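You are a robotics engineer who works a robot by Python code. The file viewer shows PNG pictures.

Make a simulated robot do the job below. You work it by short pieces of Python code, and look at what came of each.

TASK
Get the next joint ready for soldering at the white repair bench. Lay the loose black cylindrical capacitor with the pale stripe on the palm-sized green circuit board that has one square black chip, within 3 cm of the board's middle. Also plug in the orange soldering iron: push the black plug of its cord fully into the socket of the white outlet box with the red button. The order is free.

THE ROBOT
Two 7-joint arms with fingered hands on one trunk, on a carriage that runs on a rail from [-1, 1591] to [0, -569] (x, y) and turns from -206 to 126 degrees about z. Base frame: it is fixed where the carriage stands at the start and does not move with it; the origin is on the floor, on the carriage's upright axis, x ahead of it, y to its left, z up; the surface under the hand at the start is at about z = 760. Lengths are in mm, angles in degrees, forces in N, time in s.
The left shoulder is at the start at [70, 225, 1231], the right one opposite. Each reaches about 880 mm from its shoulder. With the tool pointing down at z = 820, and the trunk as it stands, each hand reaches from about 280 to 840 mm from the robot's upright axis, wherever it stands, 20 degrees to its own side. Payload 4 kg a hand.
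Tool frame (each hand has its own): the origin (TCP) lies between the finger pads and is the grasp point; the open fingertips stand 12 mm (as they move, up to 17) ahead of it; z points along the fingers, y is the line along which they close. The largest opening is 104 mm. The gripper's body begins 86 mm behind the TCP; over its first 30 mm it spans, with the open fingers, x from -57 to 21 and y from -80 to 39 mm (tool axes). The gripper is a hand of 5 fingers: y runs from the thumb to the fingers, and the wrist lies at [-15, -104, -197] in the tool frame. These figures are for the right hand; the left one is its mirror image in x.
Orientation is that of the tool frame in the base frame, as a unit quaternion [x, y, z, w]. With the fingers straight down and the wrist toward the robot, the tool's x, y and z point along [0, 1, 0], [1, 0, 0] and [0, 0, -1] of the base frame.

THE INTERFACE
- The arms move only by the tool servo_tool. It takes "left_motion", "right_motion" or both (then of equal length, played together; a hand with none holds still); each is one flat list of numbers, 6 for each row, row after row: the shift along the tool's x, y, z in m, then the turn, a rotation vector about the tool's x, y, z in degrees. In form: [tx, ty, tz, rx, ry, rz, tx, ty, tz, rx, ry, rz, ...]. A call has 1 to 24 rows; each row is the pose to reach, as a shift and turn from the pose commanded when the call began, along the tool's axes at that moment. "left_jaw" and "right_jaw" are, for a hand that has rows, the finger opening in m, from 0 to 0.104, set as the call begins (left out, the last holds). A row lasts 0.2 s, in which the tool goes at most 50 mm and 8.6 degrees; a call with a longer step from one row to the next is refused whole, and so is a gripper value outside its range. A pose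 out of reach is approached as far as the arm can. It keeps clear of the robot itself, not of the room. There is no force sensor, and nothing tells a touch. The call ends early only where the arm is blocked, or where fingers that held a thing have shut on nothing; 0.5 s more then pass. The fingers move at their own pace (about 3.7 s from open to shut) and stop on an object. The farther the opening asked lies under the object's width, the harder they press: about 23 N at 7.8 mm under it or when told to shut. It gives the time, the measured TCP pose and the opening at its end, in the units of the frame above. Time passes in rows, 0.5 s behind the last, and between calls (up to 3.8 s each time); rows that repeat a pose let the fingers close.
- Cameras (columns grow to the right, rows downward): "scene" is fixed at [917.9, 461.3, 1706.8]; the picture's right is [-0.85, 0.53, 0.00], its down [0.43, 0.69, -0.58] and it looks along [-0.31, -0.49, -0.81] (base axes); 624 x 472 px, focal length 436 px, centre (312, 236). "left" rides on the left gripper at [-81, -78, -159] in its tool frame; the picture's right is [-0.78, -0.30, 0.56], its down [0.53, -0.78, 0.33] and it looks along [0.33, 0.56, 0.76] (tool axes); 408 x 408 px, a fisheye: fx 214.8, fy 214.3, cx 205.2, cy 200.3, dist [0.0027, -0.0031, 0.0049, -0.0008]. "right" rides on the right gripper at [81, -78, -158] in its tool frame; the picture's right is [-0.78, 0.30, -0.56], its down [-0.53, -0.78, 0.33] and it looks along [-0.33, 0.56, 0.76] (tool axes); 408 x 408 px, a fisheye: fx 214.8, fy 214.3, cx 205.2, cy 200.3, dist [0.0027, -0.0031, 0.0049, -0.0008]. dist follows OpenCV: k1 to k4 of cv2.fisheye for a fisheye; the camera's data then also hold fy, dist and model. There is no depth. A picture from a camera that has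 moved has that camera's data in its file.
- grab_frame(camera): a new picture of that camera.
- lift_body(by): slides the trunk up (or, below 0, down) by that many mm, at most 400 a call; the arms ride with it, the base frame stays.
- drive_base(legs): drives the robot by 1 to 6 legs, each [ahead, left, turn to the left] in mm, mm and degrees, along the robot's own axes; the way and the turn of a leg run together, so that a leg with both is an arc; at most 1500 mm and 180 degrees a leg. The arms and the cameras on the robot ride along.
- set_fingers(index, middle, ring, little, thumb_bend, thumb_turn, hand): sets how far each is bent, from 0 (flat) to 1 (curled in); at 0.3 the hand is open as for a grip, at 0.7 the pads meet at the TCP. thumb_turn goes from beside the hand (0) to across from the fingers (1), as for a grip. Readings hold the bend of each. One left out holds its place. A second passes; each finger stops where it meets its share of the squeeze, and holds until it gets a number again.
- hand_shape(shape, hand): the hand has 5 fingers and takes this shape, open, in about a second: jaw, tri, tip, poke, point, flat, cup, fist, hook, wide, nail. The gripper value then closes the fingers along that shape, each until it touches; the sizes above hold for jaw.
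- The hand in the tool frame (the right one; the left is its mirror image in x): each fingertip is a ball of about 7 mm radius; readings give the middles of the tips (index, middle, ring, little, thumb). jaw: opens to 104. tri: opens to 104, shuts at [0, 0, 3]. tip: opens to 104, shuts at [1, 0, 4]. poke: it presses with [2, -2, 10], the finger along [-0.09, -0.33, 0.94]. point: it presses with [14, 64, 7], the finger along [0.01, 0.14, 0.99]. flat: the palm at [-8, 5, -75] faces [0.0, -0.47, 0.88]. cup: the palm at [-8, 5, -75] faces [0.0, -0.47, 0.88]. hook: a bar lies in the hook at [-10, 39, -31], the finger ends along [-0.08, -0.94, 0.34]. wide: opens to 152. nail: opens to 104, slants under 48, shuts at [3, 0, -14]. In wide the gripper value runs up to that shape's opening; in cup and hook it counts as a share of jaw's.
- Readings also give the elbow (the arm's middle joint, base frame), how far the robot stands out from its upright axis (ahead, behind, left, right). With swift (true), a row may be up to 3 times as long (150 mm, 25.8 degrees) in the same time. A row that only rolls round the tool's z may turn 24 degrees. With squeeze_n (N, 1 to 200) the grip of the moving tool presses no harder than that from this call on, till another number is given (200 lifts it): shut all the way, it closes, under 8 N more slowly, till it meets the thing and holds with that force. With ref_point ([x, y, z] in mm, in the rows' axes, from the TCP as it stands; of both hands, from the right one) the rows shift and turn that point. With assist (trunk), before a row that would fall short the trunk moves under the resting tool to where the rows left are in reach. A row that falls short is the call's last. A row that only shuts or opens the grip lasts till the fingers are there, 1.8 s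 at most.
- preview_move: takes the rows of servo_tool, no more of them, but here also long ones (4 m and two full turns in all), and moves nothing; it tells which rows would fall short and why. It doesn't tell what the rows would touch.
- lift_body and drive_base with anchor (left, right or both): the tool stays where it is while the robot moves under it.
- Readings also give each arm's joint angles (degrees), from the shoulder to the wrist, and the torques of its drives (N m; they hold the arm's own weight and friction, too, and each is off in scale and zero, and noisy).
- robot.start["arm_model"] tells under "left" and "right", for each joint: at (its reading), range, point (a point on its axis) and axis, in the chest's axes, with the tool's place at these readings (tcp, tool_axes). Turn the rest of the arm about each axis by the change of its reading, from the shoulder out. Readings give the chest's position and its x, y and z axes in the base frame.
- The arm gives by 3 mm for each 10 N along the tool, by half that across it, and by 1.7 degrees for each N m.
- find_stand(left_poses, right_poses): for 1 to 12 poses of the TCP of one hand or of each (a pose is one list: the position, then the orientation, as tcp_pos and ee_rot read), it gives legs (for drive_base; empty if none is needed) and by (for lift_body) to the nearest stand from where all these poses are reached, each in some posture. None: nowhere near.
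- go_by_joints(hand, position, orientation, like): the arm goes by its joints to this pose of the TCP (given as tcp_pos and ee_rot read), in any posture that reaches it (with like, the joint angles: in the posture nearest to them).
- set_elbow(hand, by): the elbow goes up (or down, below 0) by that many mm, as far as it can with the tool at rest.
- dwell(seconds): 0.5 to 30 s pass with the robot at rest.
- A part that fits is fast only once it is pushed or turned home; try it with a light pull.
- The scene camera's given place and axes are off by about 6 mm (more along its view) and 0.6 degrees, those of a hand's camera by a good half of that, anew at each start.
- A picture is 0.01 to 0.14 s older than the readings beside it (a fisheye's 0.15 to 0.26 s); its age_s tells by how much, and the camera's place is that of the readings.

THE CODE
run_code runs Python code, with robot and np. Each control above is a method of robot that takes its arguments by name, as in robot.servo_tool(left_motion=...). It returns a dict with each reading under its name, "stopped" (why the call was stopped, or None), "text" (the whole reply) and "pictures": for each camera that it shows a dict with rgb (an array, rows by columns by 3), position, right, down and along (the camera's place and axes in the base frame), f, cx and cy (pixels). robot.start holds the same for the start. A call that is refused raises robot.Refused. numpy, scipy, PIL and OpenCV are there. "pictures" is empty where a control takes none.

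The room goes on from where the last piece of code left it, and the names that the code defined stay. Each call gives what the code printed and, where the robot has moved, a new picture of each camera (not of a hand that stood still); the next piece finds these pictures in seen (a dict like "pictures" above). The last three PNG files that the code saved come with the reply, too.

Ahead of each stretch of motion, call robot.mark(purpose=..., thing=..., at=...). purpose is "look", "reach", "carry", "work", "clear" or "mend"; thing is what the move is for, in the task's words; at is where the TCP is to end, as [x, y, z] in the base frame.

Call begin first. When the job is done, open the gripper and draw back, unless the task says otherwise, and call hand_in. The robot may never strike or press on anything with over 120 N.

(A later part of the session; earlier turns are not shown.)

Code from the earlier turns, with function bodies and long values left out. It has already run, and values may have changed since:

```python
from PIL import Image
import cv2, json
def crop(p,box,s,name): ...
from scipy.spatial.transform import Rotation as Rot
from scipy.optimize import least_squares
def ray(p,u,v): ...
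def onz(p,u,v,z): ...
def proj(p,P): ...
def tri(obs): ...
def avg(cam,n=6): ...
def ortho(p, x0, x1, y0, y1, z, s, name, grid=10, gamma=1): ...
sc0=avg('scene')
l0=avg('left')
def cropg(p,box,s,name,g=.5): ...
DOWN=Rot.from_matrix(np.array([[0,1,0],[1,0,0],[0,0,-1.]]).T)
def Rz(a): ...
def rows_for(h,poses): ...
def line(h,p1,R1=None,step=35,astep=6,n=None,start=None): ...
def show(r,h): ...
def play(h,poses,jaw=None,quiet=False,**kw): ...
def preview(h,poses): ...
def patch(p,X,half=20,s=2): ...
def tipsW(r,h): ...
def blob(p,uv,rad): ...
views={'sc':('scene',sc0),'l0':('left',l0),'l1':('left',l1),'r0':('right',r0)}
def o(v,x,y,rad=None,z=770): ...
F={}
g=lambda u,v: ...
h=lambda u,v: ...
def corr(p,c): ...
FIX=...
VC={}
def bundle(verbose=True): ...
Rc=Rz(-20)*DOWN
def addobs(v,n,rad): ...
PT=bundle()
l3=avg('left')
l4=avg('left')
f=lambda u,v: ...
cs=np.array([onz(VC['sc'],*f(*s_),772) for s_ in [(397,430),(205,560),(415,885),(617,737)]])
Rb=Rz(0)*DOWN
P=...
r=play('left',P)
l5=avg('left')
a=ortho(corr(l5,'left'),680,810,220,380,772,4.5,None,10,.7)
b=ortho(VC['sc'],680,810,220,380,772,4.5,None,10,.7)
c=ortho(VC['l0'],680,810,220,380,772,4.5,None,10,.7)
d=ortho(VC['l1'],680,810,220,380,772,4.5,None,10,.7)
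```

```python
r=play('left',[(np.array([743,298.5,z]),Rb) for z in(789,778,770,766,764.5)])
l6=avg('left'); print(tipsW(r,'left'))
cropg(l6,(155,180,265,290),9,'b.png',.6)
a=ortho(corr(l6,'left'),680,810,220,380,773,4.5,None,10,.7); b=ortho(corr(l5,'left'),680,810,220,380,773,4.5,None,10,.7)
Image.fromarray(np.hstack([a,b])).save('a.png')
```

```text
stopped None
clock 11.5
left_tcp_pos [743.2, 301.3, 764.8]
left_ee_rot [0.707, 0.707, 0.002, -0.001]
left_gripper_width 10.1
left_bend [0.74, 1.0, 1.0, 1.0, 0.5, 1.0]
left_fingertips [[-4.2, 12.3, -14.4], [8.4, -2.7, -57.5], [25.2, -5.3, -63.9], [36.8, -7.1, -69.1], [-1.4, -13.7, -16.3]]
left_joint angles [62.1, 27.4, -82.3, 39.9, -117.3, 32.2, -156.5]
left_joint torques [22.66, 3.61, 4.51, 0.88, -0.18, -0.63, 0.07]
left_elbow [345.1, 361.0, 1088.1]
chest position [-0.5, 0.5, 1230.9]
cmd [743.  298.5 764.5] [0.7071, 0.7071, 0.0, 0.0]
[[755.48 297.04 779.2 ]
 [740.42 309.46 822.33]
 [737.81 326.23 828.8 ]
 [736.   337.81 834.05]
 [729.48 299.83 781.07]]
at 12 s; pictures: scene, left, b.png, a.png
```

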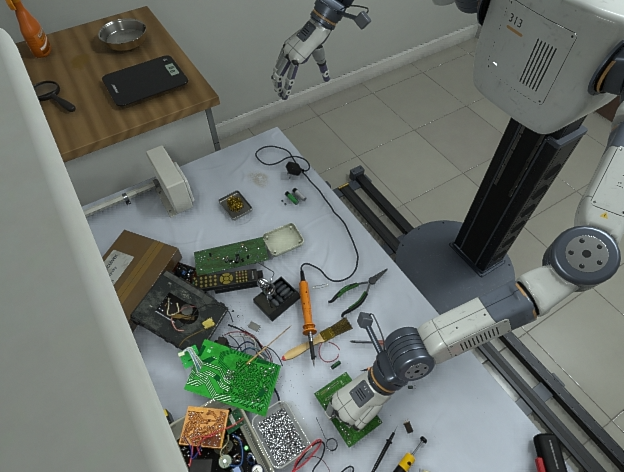

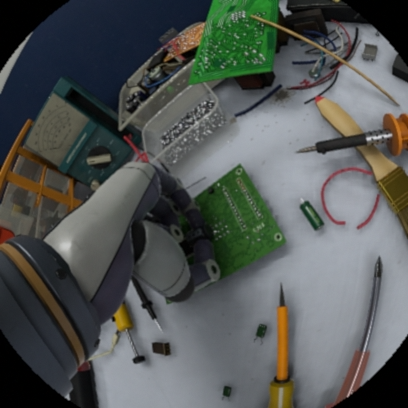

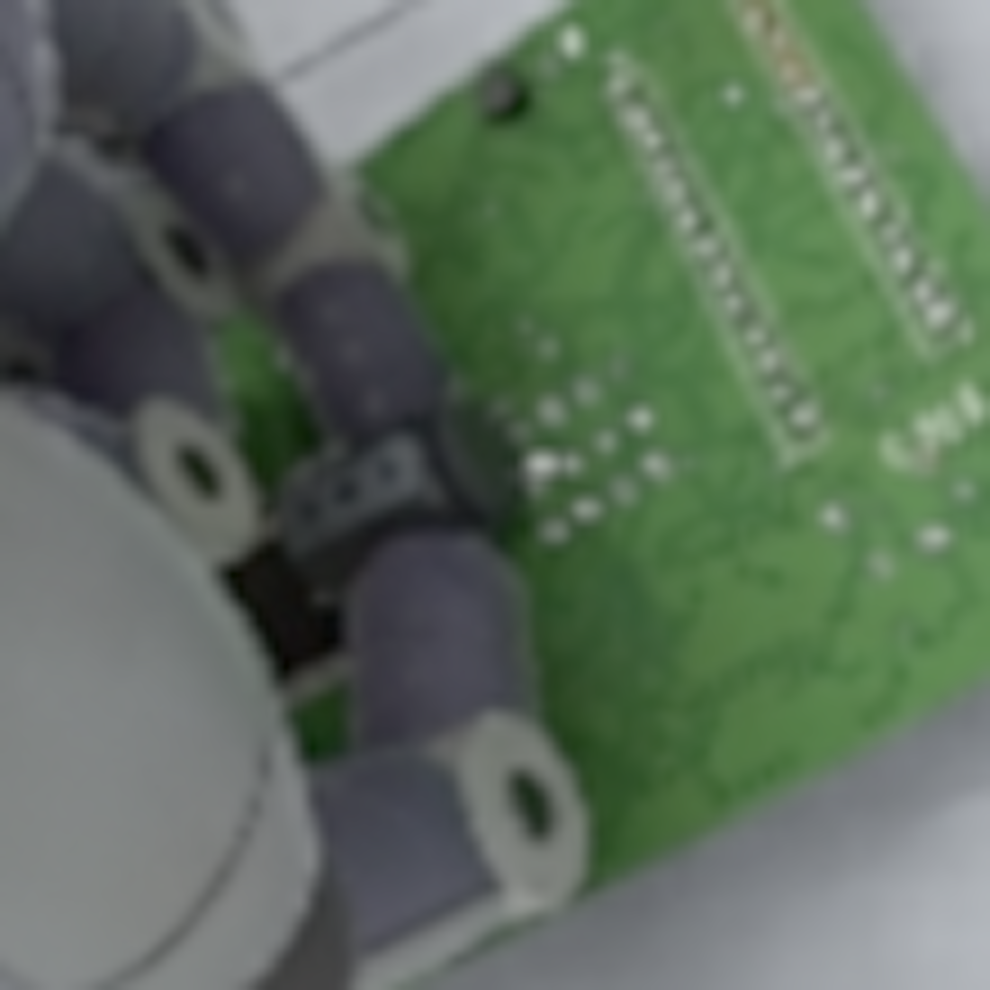

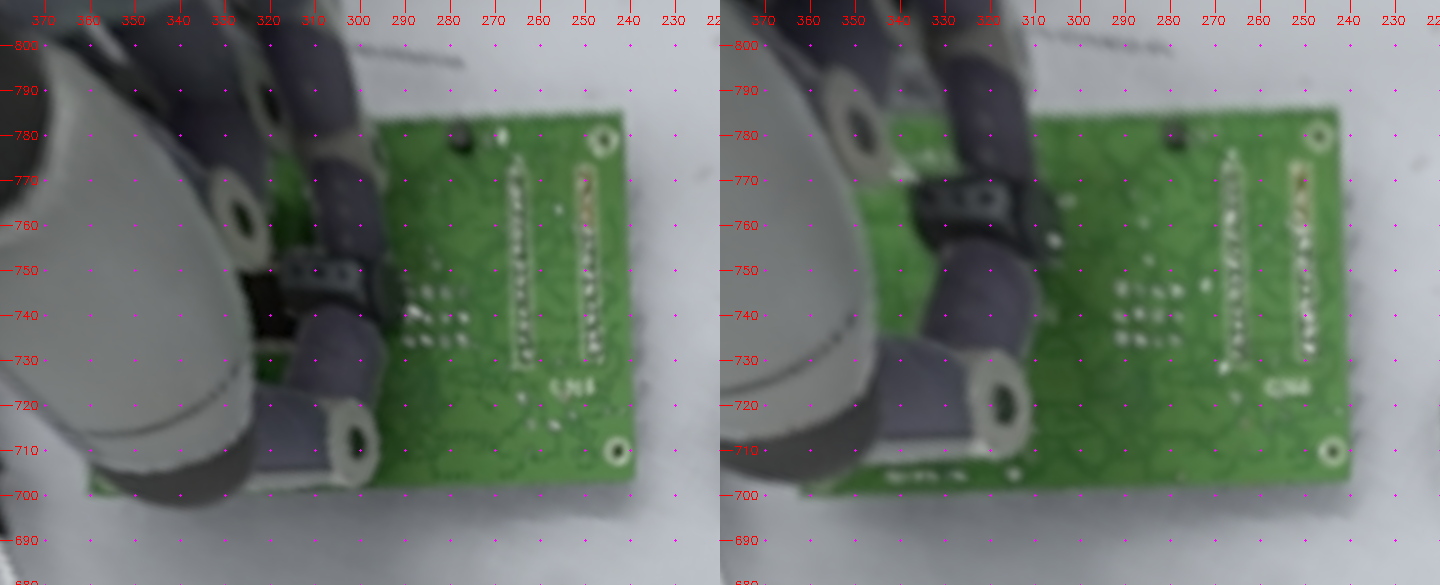

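```python
views['l3']=('left',l3);views['l5']=('left',l5);views['l6']=('left',l6)
addobs('l3','gB',9);addobs('l3','gC',14)
for v in('l5','l6'): addobs(v,'gA',10);addobs(v,'gB',9);addobs(v,'gC',20)
def oo(v,x,y,z): return (v,proj(corr(views[v][1],views[v][0]) if v not in VC else VC[v],[x,y,z]))
F['h1']=[oo('sc',708.7,241.3,772),oo('l5',709.8,243.9,773),oo('l6',709.8,242.8,773),oo('l1',709.7,243,772)]
F['h2']=[oo('sc',778.5,244,772),oo('l5',779.7,247,773),oo('l6',778.7,245.8,773)]
F['blk']=[oo('sc',777.5,275.5,772),oo('l5',780,279,773),oo('l6',779.5,277.7,773)]
PT=bundle()
```

```text
{'scene': array([-1.71,  3.48,  2.47, -0.22, -0.3 ,  0.29]), 'left': array([ 1.43, -0.86, -0.11, -0.14, -0.11,  0.09]), 'right': array([ 0.88, -1.48, -2.2 ,  0.16, -0.03,  0.05])}
gA [650.18 286.85 760.64] [('sc', [-0.0, 0.1]), ('l0', [-0.1, -0.1]), ('l1', [-0.3, 0.2]), ('l5', [0.2, -0.2]), ('l6', [0.0, 0.1])]
gB [604.26 336.3  760.02] [('sc', [-0.1, -0.1]), ('l0', [0.0, 0.2]), ('l1', [-0.2, 0.5]), ('l2', [0.7, -0.5]), ('l3', [-0.1, -0.0]), ('l5', [-0.1, -0.0]), ('l6', [-0.1, 0.1])]
gC [712.04 212.33 763.93] [('sc', [0.0, -0.2]), ('l0', [0.1, -0.0]), ('l1', [-0.2, -0.2]), ('r0', [-0.2, 0.2]), ('l2', [0.1, -0.0]), ('l3', [0.0, 0.1]), ('l5', [-0.4, 0.1]), ('l6', [0.2, -0.1])]
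chip [741.33 320.77 773.46] [('sc', [-0.3, -0.1]), ('l0', [-0.4, 0.5]), ('r0', [0.1, 0.1])]
cap [641.89 246.14 765.87] [('sc', [0.3, 0.1]), ('l0', [0.0, 0.1]), ('l1', [0.1, -0.3]), ('l2', [-0.1, 0.0])]
bc [702.6  238.87 769.27] [('sc', [0.1, 0.0]), ('l0', [0.1, -0.3]), ('l1', [-0.0, 0.1])]
redtip [657.81 187.73 773.09] [('sc', [-0.5, -0.2]), ('l0', [0.2, 0.1]), ('l1', [0.5, -0.4]), ('r0', [-0.0, -0.6]), ('l2', [-0.3, 0.7])]
yneck [610.17 277.54 775.4 ] [('sc', [-0.3, -0.0]), ('l0', [-0.1, -0.1]), ('l1', [0.0, 0.2])]
s1 [ 579.7  -254.2   762.92] [('sc', [0.1, 0.0]), ('r0', [0.1, -0.0])]
s2 [ 578.38 -239.74  763.42] [('sc', [0.0, 0.0]), ('r0', [0.0, -0.0])]
corner [ 438.08 -538.72  758.33] [('sc', [-0.1, -0.1]), ('r0', [-0.1, 0.0])]
box1 [ 844.9  -368.15  868.61] [('sc', [-0.3, -0.3]), ('r0', [-0.5, -0.0]), ('l0', [0.0, 0.1])]
box2 [ 799.62 -370.25  866.34] [('sc', [0.3, 0.7]), ('r0', [0.5, -0.2]), ('l0', [0.4, -0.1])]
tray1 [ 732.94 -343.64  773.72] [('sc', [-0.2, -0.3]), ('r0', [-0.3, 0.2]), ('l0', [-0.3, -0.0])]
tray2 [ 670.47 -349.73  771.28] [('sc', [0.5, 0.3]), ('r0', [0.4, 0.1]), ('l0', [-0.1, -0.2])]
wool [ 699.78 -306.75  776.05] [('sc', [-0.2, -0.3]), ('r0', [-0.1, -0.0]), ('l0', [-0.1, 0.3])]
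h1 [709.83 243.   771.92] [('sc', [0.1, 0.2]), ('l5', [0.1, -0.1]), ('l6', [-0.0, 0.1]), ('l1', [-0.1, -0.2])]
h2 [779.67 245.98 772.27] [('sc', [0.2, 0.2]), ('l5', [0.2, 0.0]), ('l6', [-0.1, -0.1])]
blk [778.96 277.56 774.05] [('sc', [0.1, 0.1]), ('l5', [0.1, -0.0]), ('l6', [-0.0, -0.0])]
at 12 s; pictures: none, as the robot has not moved
```

```python
robot.mark(purpose='clear',thing='black capacitor with the pale stripe',at=[560,330,960])
r=play('left',[(np.array([743,298.5,764.5]),Rb)],jaw=26)
l7=avg('left',3)
P=[(np.array(p,float),Rb) for p in([743,298.5,771],[743,298.5,784],[741,299,805],[730,301,835],[708,305,867],[678,310,895],[644,316,918],[610,322,937],[580,327,951],[560,330,960])]
r=play('left',P)
l8=avg('left',3); sc8=avg('scene')
a=cropg(l7,(155,180,265,290),6,None,.6); b=cropg(sc8,(300,360,410,470),6,None,.8)
Image.fromarray(np.hstack([a,b])).save('a.png')
ortho(corr(sc8,'scene'),520,810,170,380,778,3.5,'b.png',20,.7)
```

```text
stopped None
clock 12.9
left_tcp_pos [741.0, 301.2, 764.9]
left_ee_rot [0.707, 0.707, 0.002, -0.001]
left_gripper_width 29.3
left_bend [0.72, 0.94, 0.96, 0.97, 0.5, 1.0]
left_fingertips [[-2.3, 18.9, -15.2], [8.5, -4.0, -49.6], [25.3, -7.1, -56.8], [36.2, -8.2, -63.6], [-2.8, -22.0, -16.5]]
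left_joint angles [62.0, 27.3, -82.3, 39.7, -117.2, 32.1, -156.6]
left_joint torques [22.61, 3.13, 4.08, 0.39, -0.27, -0.62, 0.14]
left_elbow [348.7, 363.6, 1088.3]
chest position [-0.5, 0.5, 1230.9]
cmd [743.  298.5 764.5] [0.7071, 0.7071, 0.0, 0.0]
stopped None
clock 15.4
left_tcp_pos [559.6, 332.8, 957.8]
left_ee_rot [0.707, 0.708, 0.0, 0.001]
left_gripper_width 26.0
left_bend [0.71, 0.93, 0.95, 0.96, 0.5, 1.0]
left_fingertips [[-3.4, 20.0, -14.3], [8.1, -4.0, -47.0], [24.9, -6.9, -56.5], [37.2, -7.4, -62.5], [-2.3, -21.1, -15.3]]
left_joint angles [70.5, 69.9, -80.1, 110.3, -126.6, 57.6, -130.3]
left_joint torques [14.5, 4.74, 7.56, 0.32, -0.49, -0.3, 0.04]
left_elbow [200.1, 537.1, 1187.8]
chest position [-0.3, 0.4, 1230.9]
cmd [560. 330. 960.] [0.7071, 0.7071, 0.0, 0.0]
at 15 s; pictures: scene, left, a.png, b.png
```

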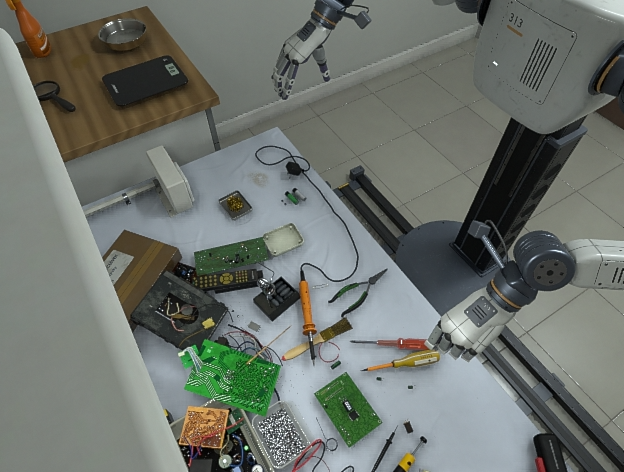

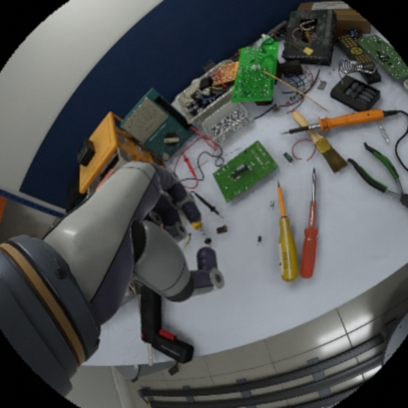

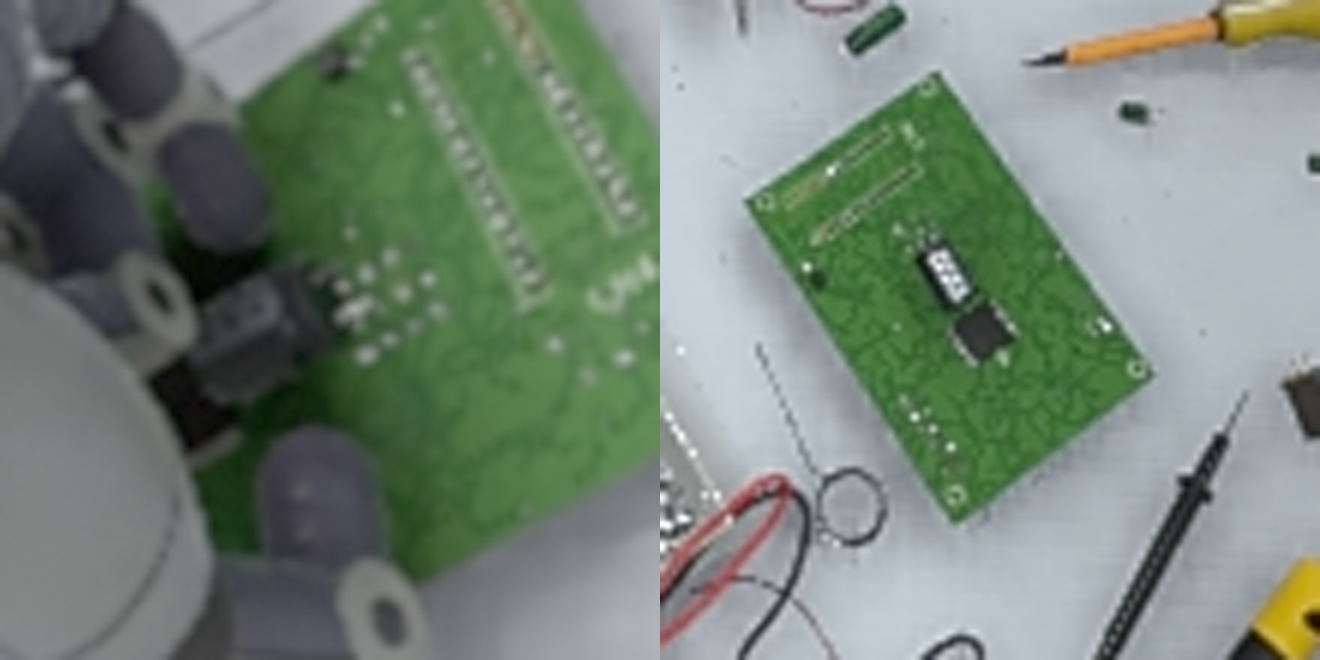

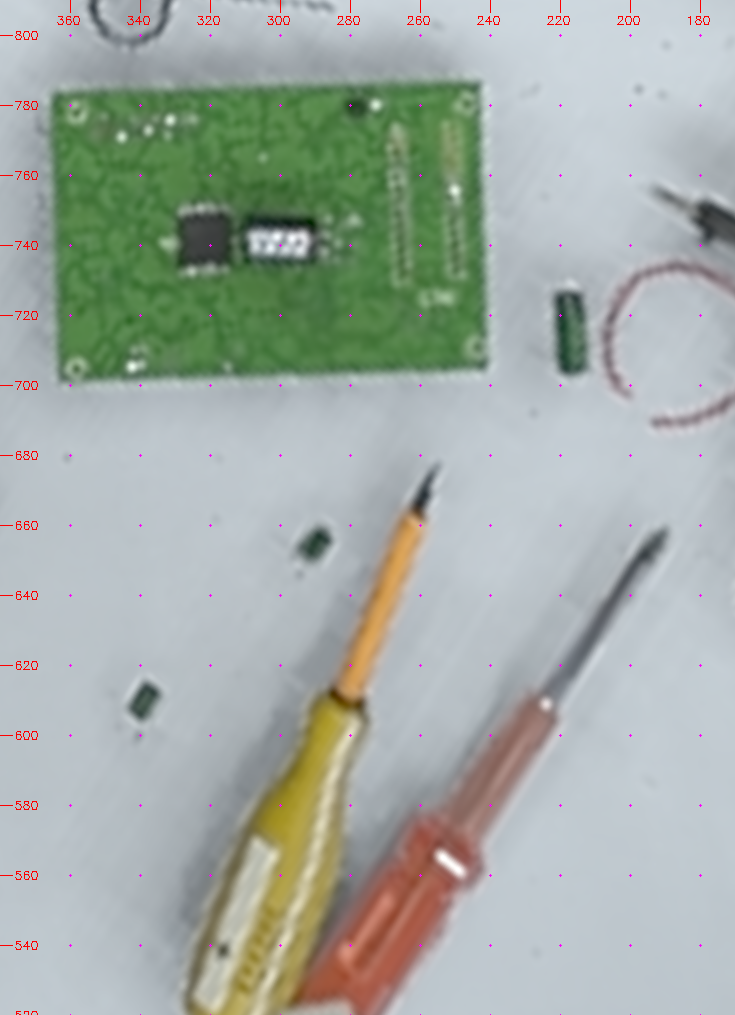

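```python
import itertools
from scipy.ndimage import gaussian_filter
from scipy.spatial import ConvexHull
CORN=np.array(list(itertools.product([-1,1],repeat=3)),float)
def plugR(x): return Rot.from_euler('ZYX',x[3:6],degrees=True)
def sil(p,pts,box,blur):
    uv=proj(p,pts); H=ConvexHull(uv)
    V,U=np.mgrid[box[1]:box[3],box[0]:box[2]]+0.5
    d=(H.equations[:,0,None,None]*U+H.equations[:,1,None,None]*V+H.equations[:,2,None,None]).max(0)
    return gaussian_filter(np.clip(0.5-d,0,1),blur)
def dark(p,box):
    g=np.asarray(p['rgb'],np.float32).mean(2)[box[1]:box[3],box[0]:box[2]]
    lo=np.percentile(g,12);hi=np.percentile(g,60); return np.clip((hi-g)/(hi-lo),0,1)
obsP=[(VC['sc'],(282,158,306,180),0.4),(VC['r0'],(129,245,159,276),0.9)]
def resP(x):
    pts=x[:3]+plugR(x).apply(CORN*x[6:9]/2)
    return np.concatenate([(sil(p,pts,b,s)-dark(p,b)).ravel() for p,b,s in obsP])
for pitch in(0,-30,-60):
  for roll in (0,25,-25):
    s=least_squares(resP,[500,-330,782,-15,pitch,roll,35,30,20],loss='soft_l1',f_scale=.2,diff_step=None,x_scale=1)
    pts=s.x[:3]+plugR(s.x).apply(CORN*s.x[6:9]/2)
    print(s.x,round(s.cost,2),pts[:,2].min())
im=np.asarray(sc0['rgb'])[152:188,274:314]; a=cv2.resize((255*(im/255)**.6).astype(np.uint8),None,fx=18,fy=18,interpolation=cv2.INTER_NEAREST)
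b=cv2.resize(np.clip((im-10)*6,0,255).astype(np.uint8),None,fx=18,fy=18,interpolation=cv2.INTER_CUBIC)
Image.fromarray(np.hstack([a,b])).save('a.png')
```

```text
[ 498.54 -325.69  782.49  -15.06    8.05   -1.83   37.43   32.49   22.98] 19.81 767.984068218374
[ 495.64 -325.38  781.3   -15.01   13.92   -3.55   42.81   32.42   25.56] 18.57 762.8017573416972
[ 495.3  -326.99  779.13  -22.52   21.84  -23.59   34.34   29.49   40.68] 16.08 749.9612948907968
[ 494.82 -325.73  779.72   -1.85  -41.69   -1.24   48.09   31.05   21.28] 13.22 755.5340445006601
[ 494.82 -325.71  779.75   -1.62  -41.7    -1.48   48.11   31.07   21.27] 13.22 755.5080017365268
[ 494.53 -326.65  779.1     0.48  -39.27  -19.29   50.81   33.02   16.08] 14.14 752.9236773702298
[ 494.82 -325.73  779.73   -1.83  -41.67   -1.27   48.08   31.06   21.27] 13.22 755.5490779083317
[ 494.78 -325.83  778.33    1.79  -56.74   24.06   53.89   26.02   24.51] 15.61 746.7544692080409
[ 494.54 -326.61  779.31    0.35  -38.62  -20.26   50.65   32.75   16.21] 14.16 753.1277280990676
at 15 s; pictures: a.png
```

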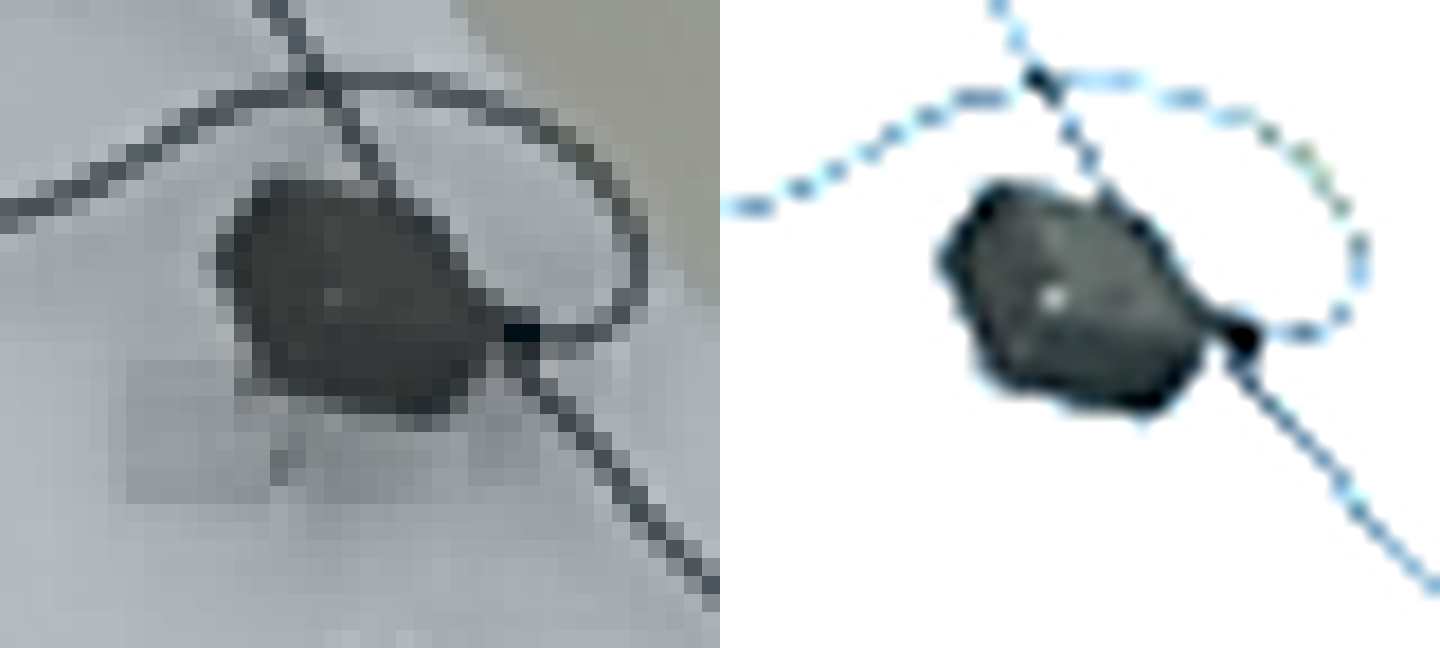

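```python
def Ry(a): return Rot.from_euler('y',a,degrees=True)
def Rx(a): return Rot.from_euler('x',a,degrees=True)
def G(yaw,th): return Rz(yaw)*Ry(-th)*Rz(-90)*DOWN
print(G(0,55).as_matrix().T)
preview('right',[([485,-310,980],Rz(-50)*DOWN),([495,-326,870],G(-10,5)),([495,-326,785],G(-10,5)),([520,-335,850],G(-10,15)),([700,-415,830],G(0,60)),([785,-415,810],G(0,60))])
f=lambda u,v:np.array((130+u/6,110+v/6))
for uv in [(100,250),(192,212),(322,422),(226,470)]: print(onz(VC['sc'],*f(*uv),867.5))
```

```text
[[ 0.57  0.    0.82]
 [-0.   -1.    0.  ]
 [ 0.82 -0.   -0.57]]
every row is in reach
right fingertips at the last pose, as now bent (base frame): [[791.0, -473.0, 815.0], [783.0, -474.0, 799.0], [771.0, -474.0, 787.0], [747.0, -472.0, 783.0], [787.0, -356.0, 810.0]]
[ 844.53 -525.33  867.5 ]
[ 800.04 -526.55  867.5 ]
[ 799.52 -371.79  867.5 ]
[ 844.75 -367.85  867.5 ]
at 15 s; pictures: scene
```

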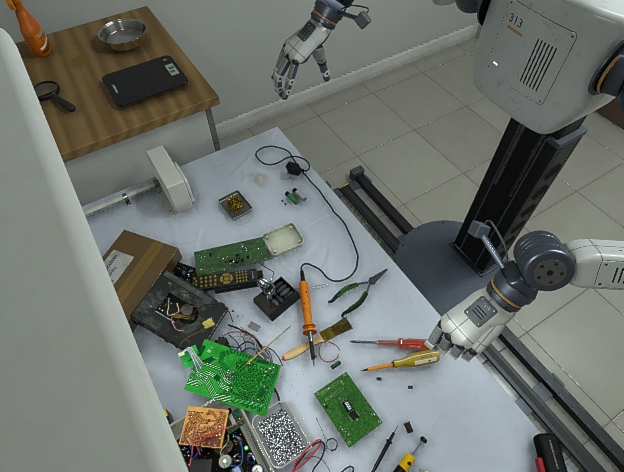

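```python
robot.mark(purpose='reach',thing='black plug of the soldering iron',at=[497,-326,785])
r=robot.hand_shape(shape='tri',hand='right'); show(r,'right')
r=play('right',line('right',[488,-315,930],Rz(-50)*DOWN,astep=7),jaw=62)
r1=avg('right'); rr1=r
crop(r1,(0,0,408,408),3,'a.png')
```

```text
stopped None
clock 16.3
right_tcp_pos [474.9, -294.6, 1071.9]
right_ee_rot [0.707, 0.707, -0.001, 0.0]
right_gripper_width 102.0
right_bend [0.31, 0.3, 0.94, 0.93, 0.3, 0.97]
right_fingertips [[9.3, 58.3, 2.5], [-8.0, 58.1, 3.4], [-24.9, -7.0, -52.9], [-35.9, -9.3, -57.3], [0.6, -59.4, 1.9]]
right_joint angles [53.1, 71.8, -40.4, 130.3, -118.5, 84.5, -129.4]
right_joint torques [8.74, 5.95, 6.89, -0.15, -0.63, -0.45, -0.04]
right_elbow [174.2, -542.7, 1172.3]
chest position [-0.5, 0.5, 1230.9]
stopped None
clock 18.9
right_tcp_pos [486.6, -314.1, 930.2]
right_ee_rot [0.94, 0.341, 0.001, 0.0]
right_gripper_width 62.5
right_bend [0.46, 0.46, 0.95, 0.96, 0.46, 1.0]
right_fingertips [[9.2, 37.5, 3.5], [-9.3, 37.5, 3.8], [-25.1, -6.4, -55.2], [-36.0, -8.4, -62.3], [0.5, -39.3, 2.1]]
right_joint angles [46.7, 57.5, -58.9, 122.3, -148.6, 104.8, -79.1]
right_joint torques [10.73, 6.06, 6.99, 2.38, -0.68, 0.2, -0.08]
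right_elbow [219.8, -500.9, 1104.1]
chest position [-0.4, 0.5, 1231.2]
cmd [ 488. -315.  930.] [0.9397, 0.342, 0.0, -0.0]
at 19 s; pictures: scene, right, a.png
```

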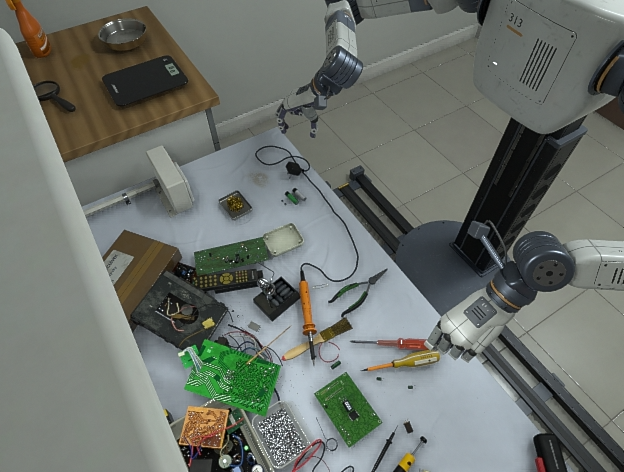

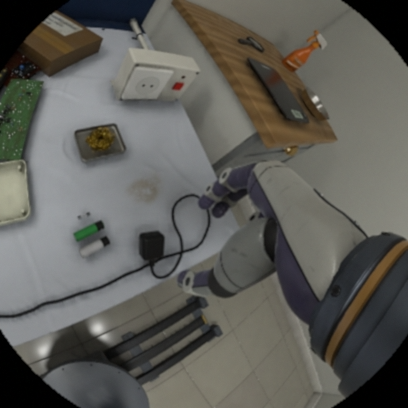

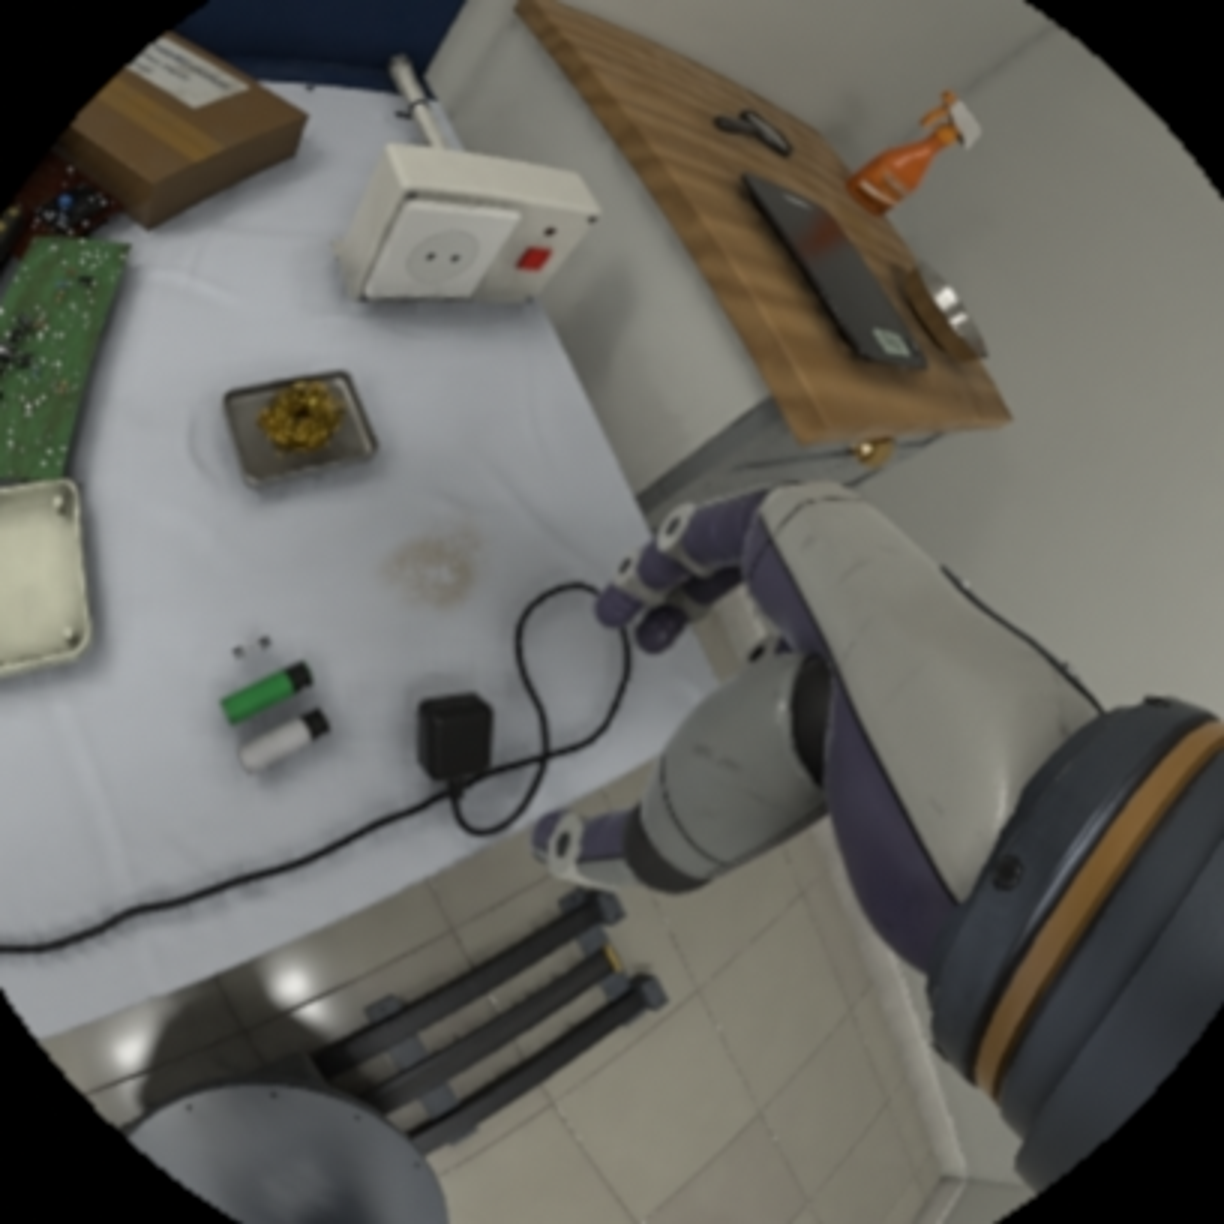

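```python
views['r1']=('right',r1)
addobs('r1','s1',3.5);addobs('r1','s2',3.5)
cropg(r1,(105,35,215,115),10,'a.png',1)
a=cropg(r1,(125,215,185,285),12,None,.5); b=cropg(r1,(170,180,240,300),7,None,.6)
Image.fromarray(np.hstack([a,b])).save('b.png')
cropg(r1,(60,110,140,175),10,'c.png',.8)
print((proj(corr(r1,'right'),tipsW(rr1,'right'))-[170,180])*7)
```

```text
[[237.67 158.85]
 [334.01 225.74]
 [657.84 463.65]
 [764.9  508.64]
 [111.11 684.54]]
at 19 s; pictures: a.png, b.png, c.png
```

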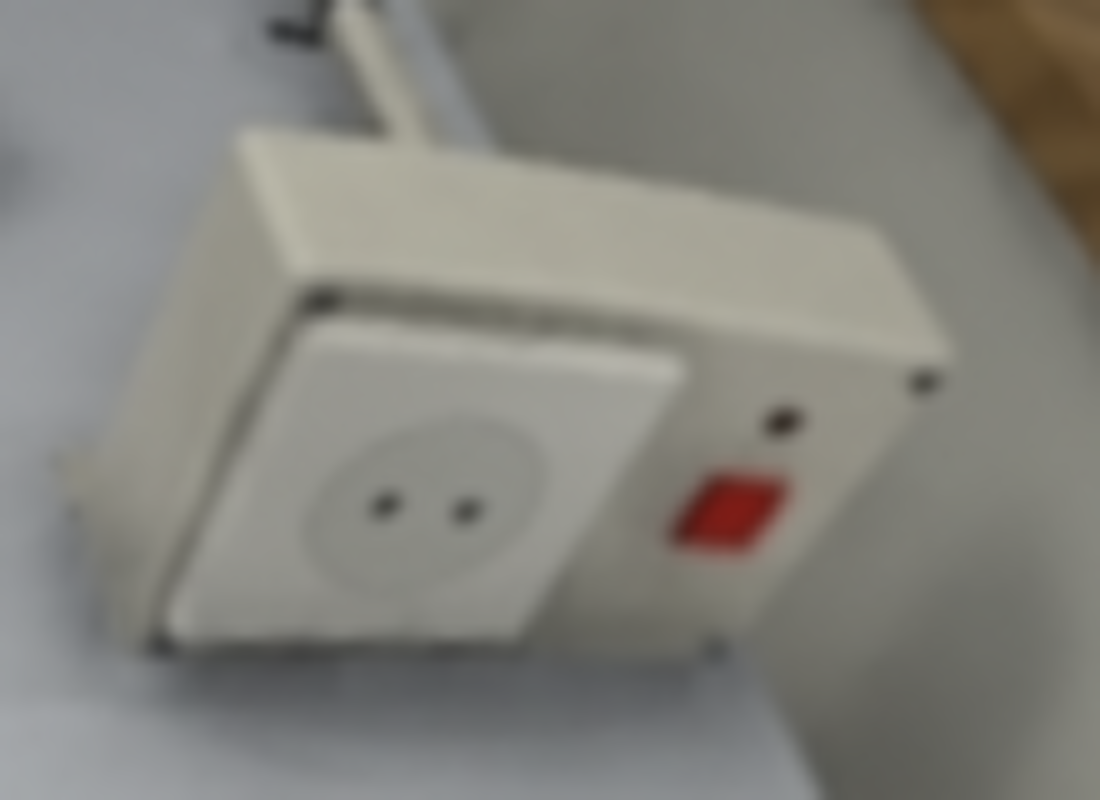

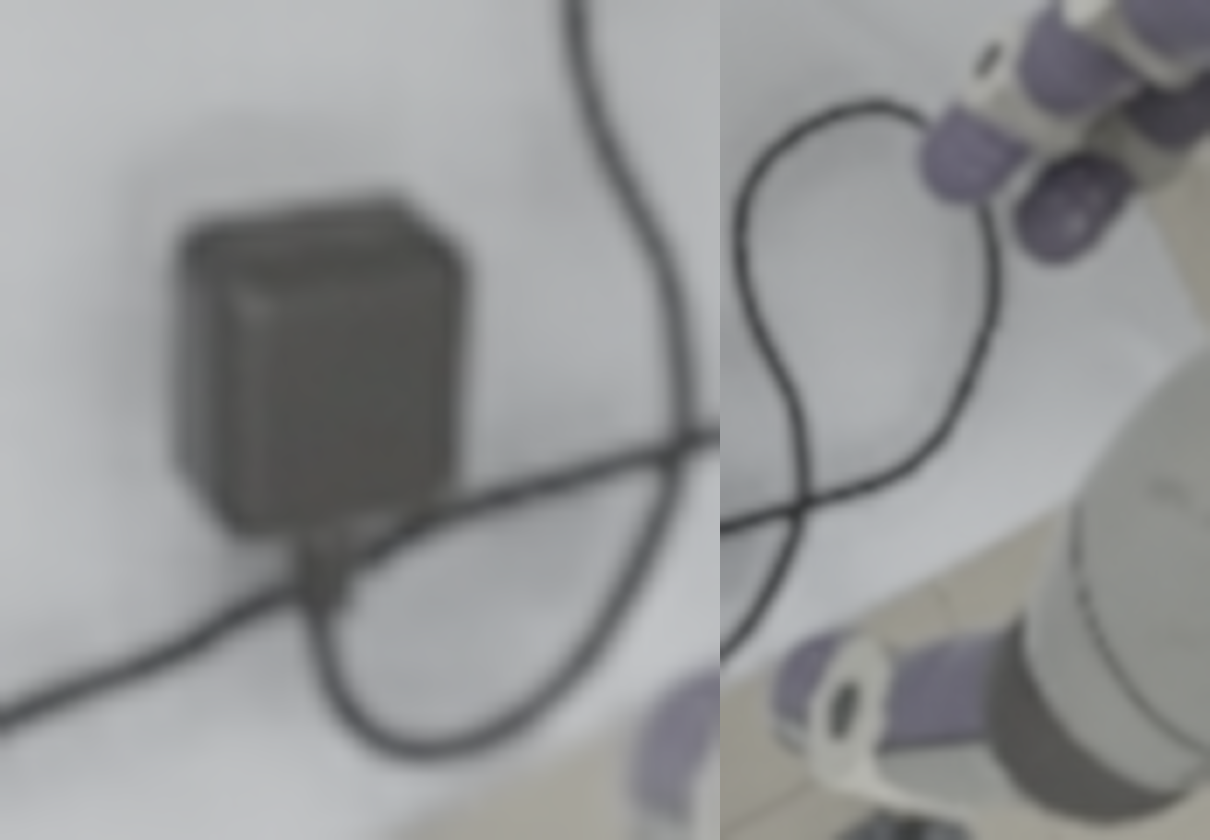

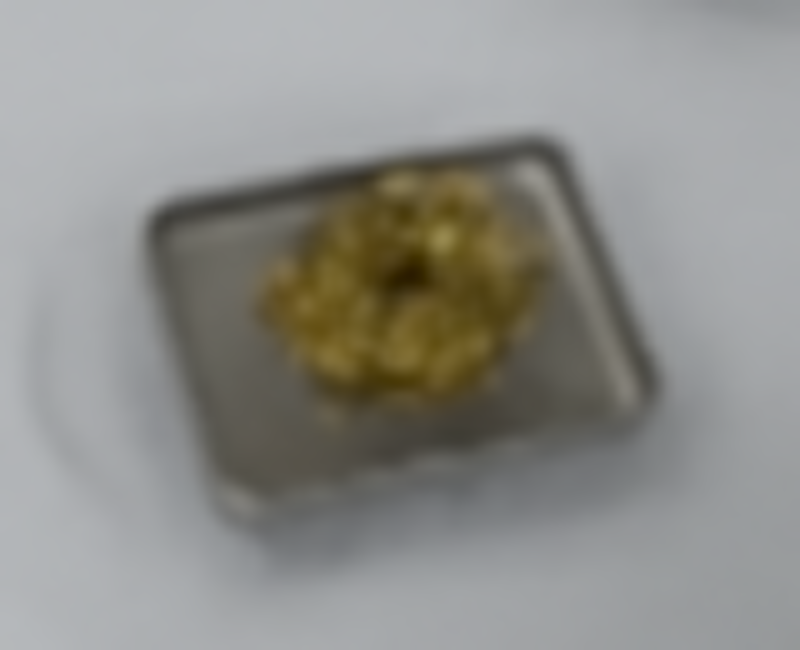

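```python
k=lambda u,v:np.array([105+u/10,35+v/10]); h=lambda u,v:np.array((320+u/8,v/8)); f=lambda u,v:np.array((130+u/6,110+v/6)); g=lambda u,v:np.array((90+u/6,130+v/6))
F['hL']=[('l0',blob(l0,h(525,487),2)),('r1',blob(r1,k(386,505),3))]
F['hR']=[('l0',blob(l0,h(555,470),2)),('r1',blob(r1,k(467,511),3))]
F['box1'].append(('r1',k(242,135)));F['box2'].append(('r1',k(300,270)))
F['box3']=[('sc',f(192,212)),('r1',k(953,357))];F['box4']=[('sc',f(100,250)),('r1',k(875,226))]
F['scTL']=[('r1',blob(r1,k(320,301),3)),('r0',g(783,190)),('l0',h(458,408))]
F['tray1'].append(('r1',np.array([60+56.2,110+13.6])));F['tray2'].append(('r1',np.array([60+66.2,110+41])))
F['wool'].append(('r1',np.array([60+40.3,110+28.8])))
T=tipsW(rr1,'right')
FIX+=[('r1',T[0],np.array([170+243/7,180+160/7]),1.0),('r1',T[1],np.array([170+337/7,180+223/7]),1.0),('r1',T[4],np.array([170+105/7,180+700/7]),1.5)]
PT=bundle()
obsP=[(VC['sc'],(282,158,306,180),0.4),(VC['r0'],(129,245,159,276),0.9),(VC['r1'],(133,225,171,266),0.9)]
# rounded box
sph=np.array([v/np.linalg.norm(v) for v in np.array(list(itertools.product([-1,-.5,0,.5,1],repeat=3))) if np.abs(v).max()==1])
def rbox(d,rad=3): return ((CORN*(np.asarray(d)/2-rad))[:,None]+rad*sph[None]).reshape(-1,3)
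def model_sil(p,x,b,s):
    R=plugR(x); pts=x[:3]+R.apply(rbox(x[6:9]))
    sr=x[:3]+R.apply(np.vstack([3*sph+[-x[6]/2,0,x[9]],2.5*sph+[-x[6]/2-10,0,x[9]]]))
    return np.maximum(sil(p,pts,b,s),sil(p,sr,b,s))
def resP(x): return np.concatenate([(model_sil(p,x,b,s)-dark(p,b)).ravel() for p,b,s in obsP])
best=None
for pitch in(0,-25,-50):
    s=least_squares(resP,[497,-327,782,-12,pitch,0,38,30,22,0],loss='soft_l1',f_scale=.1,diff_step=1e-4,x_scale=1)
    pts=s.x[:3]+plugR(s.x).apply(rbox(s.x[6:9]))
    print(s.x,round(s.cost,2),pts[:,2].min())
    if best is None or s.cost<best.cost: best=s
EDG=[(i,j) for i in range(8) for j in range(i) if np.abs(CORN[i]-CORN[j]).sum()==2]
def overlay(p,c,R,d,half,size=600,extra=[],g=.5):
    u,v=proj(p,c); box=(int(u)-half,int(v)-half,int(u)+half,int(v)+half); s=size/(2*half)
    im=cropg(p,box,s,None,g).copy(); q=lambda X:tuple(np.round((proj(p,c+R.apply(X))-box[:2])*s).astype(int).tolist())
    for i,j in EDG: cv2.line(im,q(CORN[i]*d/2),q(CORN[j]*d/2),(255,255,0),1)
    for a,b in extra: cv2.line(im,q(np.array(a,float)),q(np.array(b,float)),(255,0,0),1)
    return im
x=best.x
Image.fromarray(np.hstack([overlay(p,x[:3],plugR(x),x[6:9],hf,500) for (p,b,s),hf in zip(obsP,(16,20,26))])).save('a.png')
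```

```text
{'scene': array([-1.39,  2.96,  2.04, -0.23, -0.32,  0.33]), 'left': array([ 1.43, -0.96, -0.37, -0.11, -0.09,  0.07]), 'right': array([ 0.64, -1.11, -1.4 ,  0.26, -0.03, -0.06])}
gA [650.18 286.65 760.64] [('sc', [-0.0, 0.1]), ('l0', [-0.1, -0.1]), ('l1', [-0.3, 0.2]), ('l5', [0.2, -0.2]), ('l6', [0.0, 0.1])]
gB [604.23 336.14 759.98] [('sc', [-0.1, -0.1]), ('l0', [0.0, 0.2]), ('l1', [-0.2, 0.5]), ('l2', [0.7, -0.6]), ('l3', [-0.1, -0.0]), ('l5', [-0.1, -0.0]), ('l6', [-0.1, 0.1])]
gC [712.1  212.06 763.97] [('sc', [0.0, -0.1]), ('l0', [0.1, -0.0]), ('l1', [-0.2, -0.2]), ('r0', [-0.2, 0.1]), ('l2', [0.1, -0.0]), ('l3', [0.1, 0.1]), ('l5', [-0.4, 0.1]), ('l6', [0.2, -0.1])]
chip [741.37 320.54 773.33] [('sc', [-0.3, -0.1]), ('l0', [-0.4, 0.5]), ('r0', [0.1, 0.1])]
cap [641.89 245.91 765.86] [('sc', [0.3, 0.1]), ('l0', [0.0, 0.1]), ('l1', [0.1, -0.3]), ('l2', [-0.1, 0.0])]
bc [702.63 238.63 769.32] [('sc', [0.1, 0.0]), ('l0', [0.1, -0.3]), ('l1', [-0.0, 0.1])]
redtip [657.87 187.45 773.07] [('sc', [-0.5, -0.2]), ('l0', [0.2, 0.1]), ('l1', [0.5, -0.4]), ('r0', [-0.0, -0.6]), ('l2', [-0.3, 0.7])]
yneck [610.17 277.35 775.35] [('sc', [-0.3, -0.0]), ('l0', [-0.1, -0.1]), ('l1', [0.0, 0.2])]
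s1 [ 579.91 -253.78  764.04] [('sc', [0.1, 0.1]), ('r0', [-0.0, -0.2]), ('r1', [0.2, 0.0])]
s2 [ 578.58 -239.5   764.46] [('sc', [-0.0, 0.0]), ('r0', [-0.1, -0.1]), ('r1', [0.1, 0.0])]
corner [ 438.8  -536.91  760.69] [('sc', [-0.1, -0.1]), ('r0', [-0.1, 0.0])]
box1 [ 844.7  -368.52  869.29] [('sc', [-0.3, -0.4]), ('r0', [-0.2, 0.1]), ('l0', [0.1, 0.1]), ('r1', [-0.2, -0.1])]
box2 [ 799.34 -369.46  868.75] [('sc', [0.3, 0.5]), ('r0', [0.8, -0.6]), ('l0', [0.2, -0.5]), ('r1', [-0.1, 0.5])]
tray1 [ 732.69 -345.04  773.51] [('sc', [-0.3, -0.4]), ('r0', [-0.0, 0.7]), ('l0', [0.0, 0.1]), ('r1', [-0.6, -0.2])]
tray2 [ 670.23 -348.9   772.59] [('sc', [0.7, 0.4]), ('r0', [0.3, 0.0]), ('l0', [-0.3, -0.1]), ('r1', [0.2, -0.0])]
wool [ 699.78 -306.35  777.42] [('sc', [-0.2, -0.3]), ('r0', [-0.0, -0.2]), ('l0', [-0.2, 0.2]), ('r1', [0.1, 0.2])]
h1 [709.87 242.76 771.98] [('sc', [0.1, 0.2]), ('l5', [0.1, -0.1]), ('l6', [-0.0, 0.1]), ('l1', [-0.1, -0.2])]
h2 [779.74 245.73 772.41] [('sc', [0.3, 0.2]), ('l5', [0.2, 0.0]), ('l6', [-0.1, -0.1])]
blk [779.04 277.33 774.17] [('sc', [0.2, 0.1]), ('l5', [0.1, -0.0]), ('l6', [-0.0, -0.0])]
hL [ 788.82 -404.31  820.12] [('l0', [0.0, 0.0]), ('r1', [0.0, -0.0])]
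hR [ 788.67 -422.92  819.76] [('l0', [0.0, 0.2]), ('r1', [0.0, -0.1])]
box3 [ 800.03 -524.11  869.82] [('sc', [0.0, 0.2]), ('r1', [0.1, -0.1])]
box4 [ 844.35 -522.23  871.34] [('sc', [-0.0, -0.1]), ('r1', [-0.1, 0.0])]
scTL [ 797.37 -374.8   864.74] [('r1', [-0.1, -0.2]), ('r0', [-0.1, 0.4]), ('l0', [-0.0, -0.0])]
[ 498.2  -325.37  783.97  -19.33    5.54  -10.62   40.77   34.53   23.11
  -21.76] 17.78 768.3740958111832
[ 496.63 -325.2   782.21   -6.59  -39.2     1.33   45.98   31.82   23.18
    1.41] 14.05 759.6973863302218
[ 496.15 -325.4   781.55   -3.61  -41.43   -2.45   47.58   32.16   22.87
   30.75] 14.73 758.0693140123029
at 19 s; pictures: a.png
```

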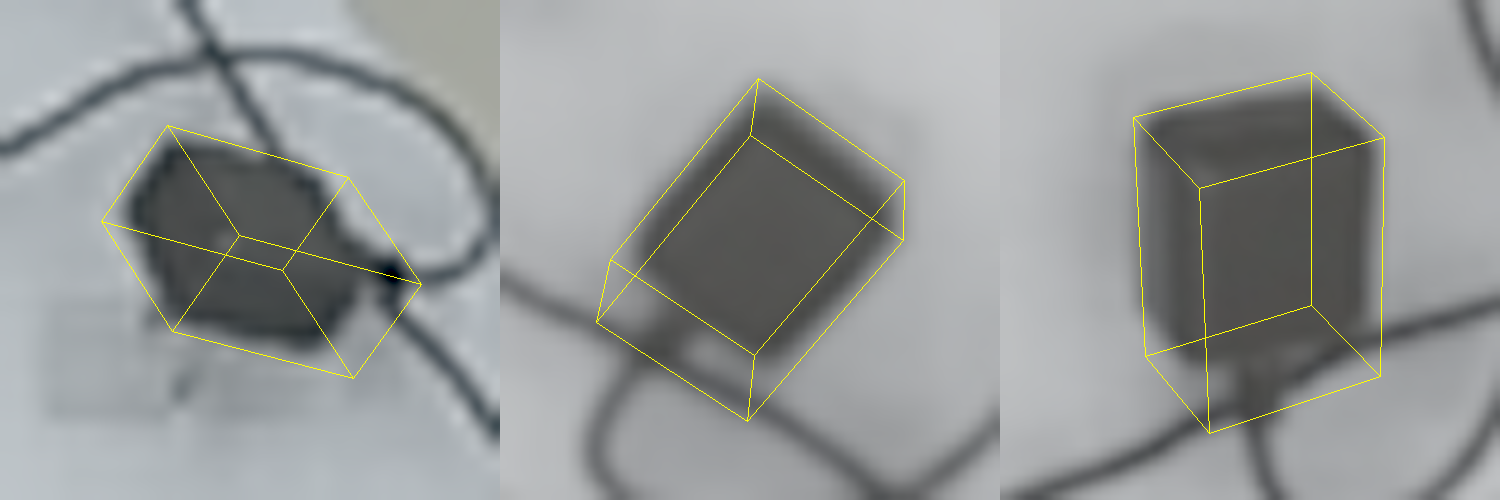

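```python
from scipy.ndimage import map_coordinates
def edgepts(p,c,rmax,n=90,frac=.5):
    g=np.asarray(p['rgb'],np.float32).mean(2); out=[]
    for a in np.linspace(0,2*np.pi,n,endpoint=False):
        rr=np.arange(0,rmax+3,.05); d=np.array([np.cos(a),np.sin(a)]); P=c+rr[:,None]*d
        v=map_coordinates(g,[P[:,1]-.5,P[:,0]-.5],order=3)
        lo=np.median(v[:40]); i=np.argmax(v>lo+45)
        if i==0 or rr[i]>rmax: continue
        hi=v[i:i+60].max(); i=np.argmax(v>lo+frac*(hi-lo))
        if hi<105: continue
        out.append(P[i])
    return np.array(out)
def hdist(p,pts,E):
    H=ConvexHull(proj(p,pts)); return (E@H.equations[:,:2].T+H.equations[:,2]).max(1)
c0=np.array([498,-326,784.])
EP=[(v,edgepts(VC[v],proj(VC[v],c0),rm)) for v,rm in(('sc',9),('r0',12.5),('r1',18))]
def fitplug(EP,x0):
    def res(x):
        pts=x[:3]+plugR(x).apply(rbox(x[6:9],x[9]))
        return np.concatenate([hdist(VC[v],pts,E) for v,E in EP]+[[x[5]/3]])
    s=least_squares(res,x0,loss='cauchy',f_scale=.2); return s
for pitch in(-10,-25,-40):
    s=fitplug(EP,[498,-326,784,-12,pitch,0,38,30,22,3]); x=s.x
    print(x,s.cost,(x[:3]+plugR(x).apply(rbox(x[6:9],x[9])))[:,2].min())
pins=[([x[6]/2-10,sy*9.5,-x[8]/2],[x[6]/2-10,sy*9.5,-x[8]/2-18]) for sy in(-1,1)]
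Image.fromarray(np.hstack([overlay(VC[v],x[:3],plugR(x),x[6:9],hf,500,pins) for (v,E),hf in zip(EP,(16,20,26))])).save('a.png')
```

```text
[ 500.25 -324.97  786.06  -11.55  -35.11    0.07   38.66   34.33   23.97
    5.24] 2.3909421974575427 767.2444923273518
[ 500.25 -324.97  786.06  -11.55  -35.11    0.07   38.66   34.33   23.97
    5.24] 2.390942197487026 767.2444932207328
[ 500.25 -324.97  786.06  -11.55  -35.11    0.07   38.66   34.33   23.97
    5.24] 2.390942197454678 767.2444925241055
at 19 s; pictures: a.png
```

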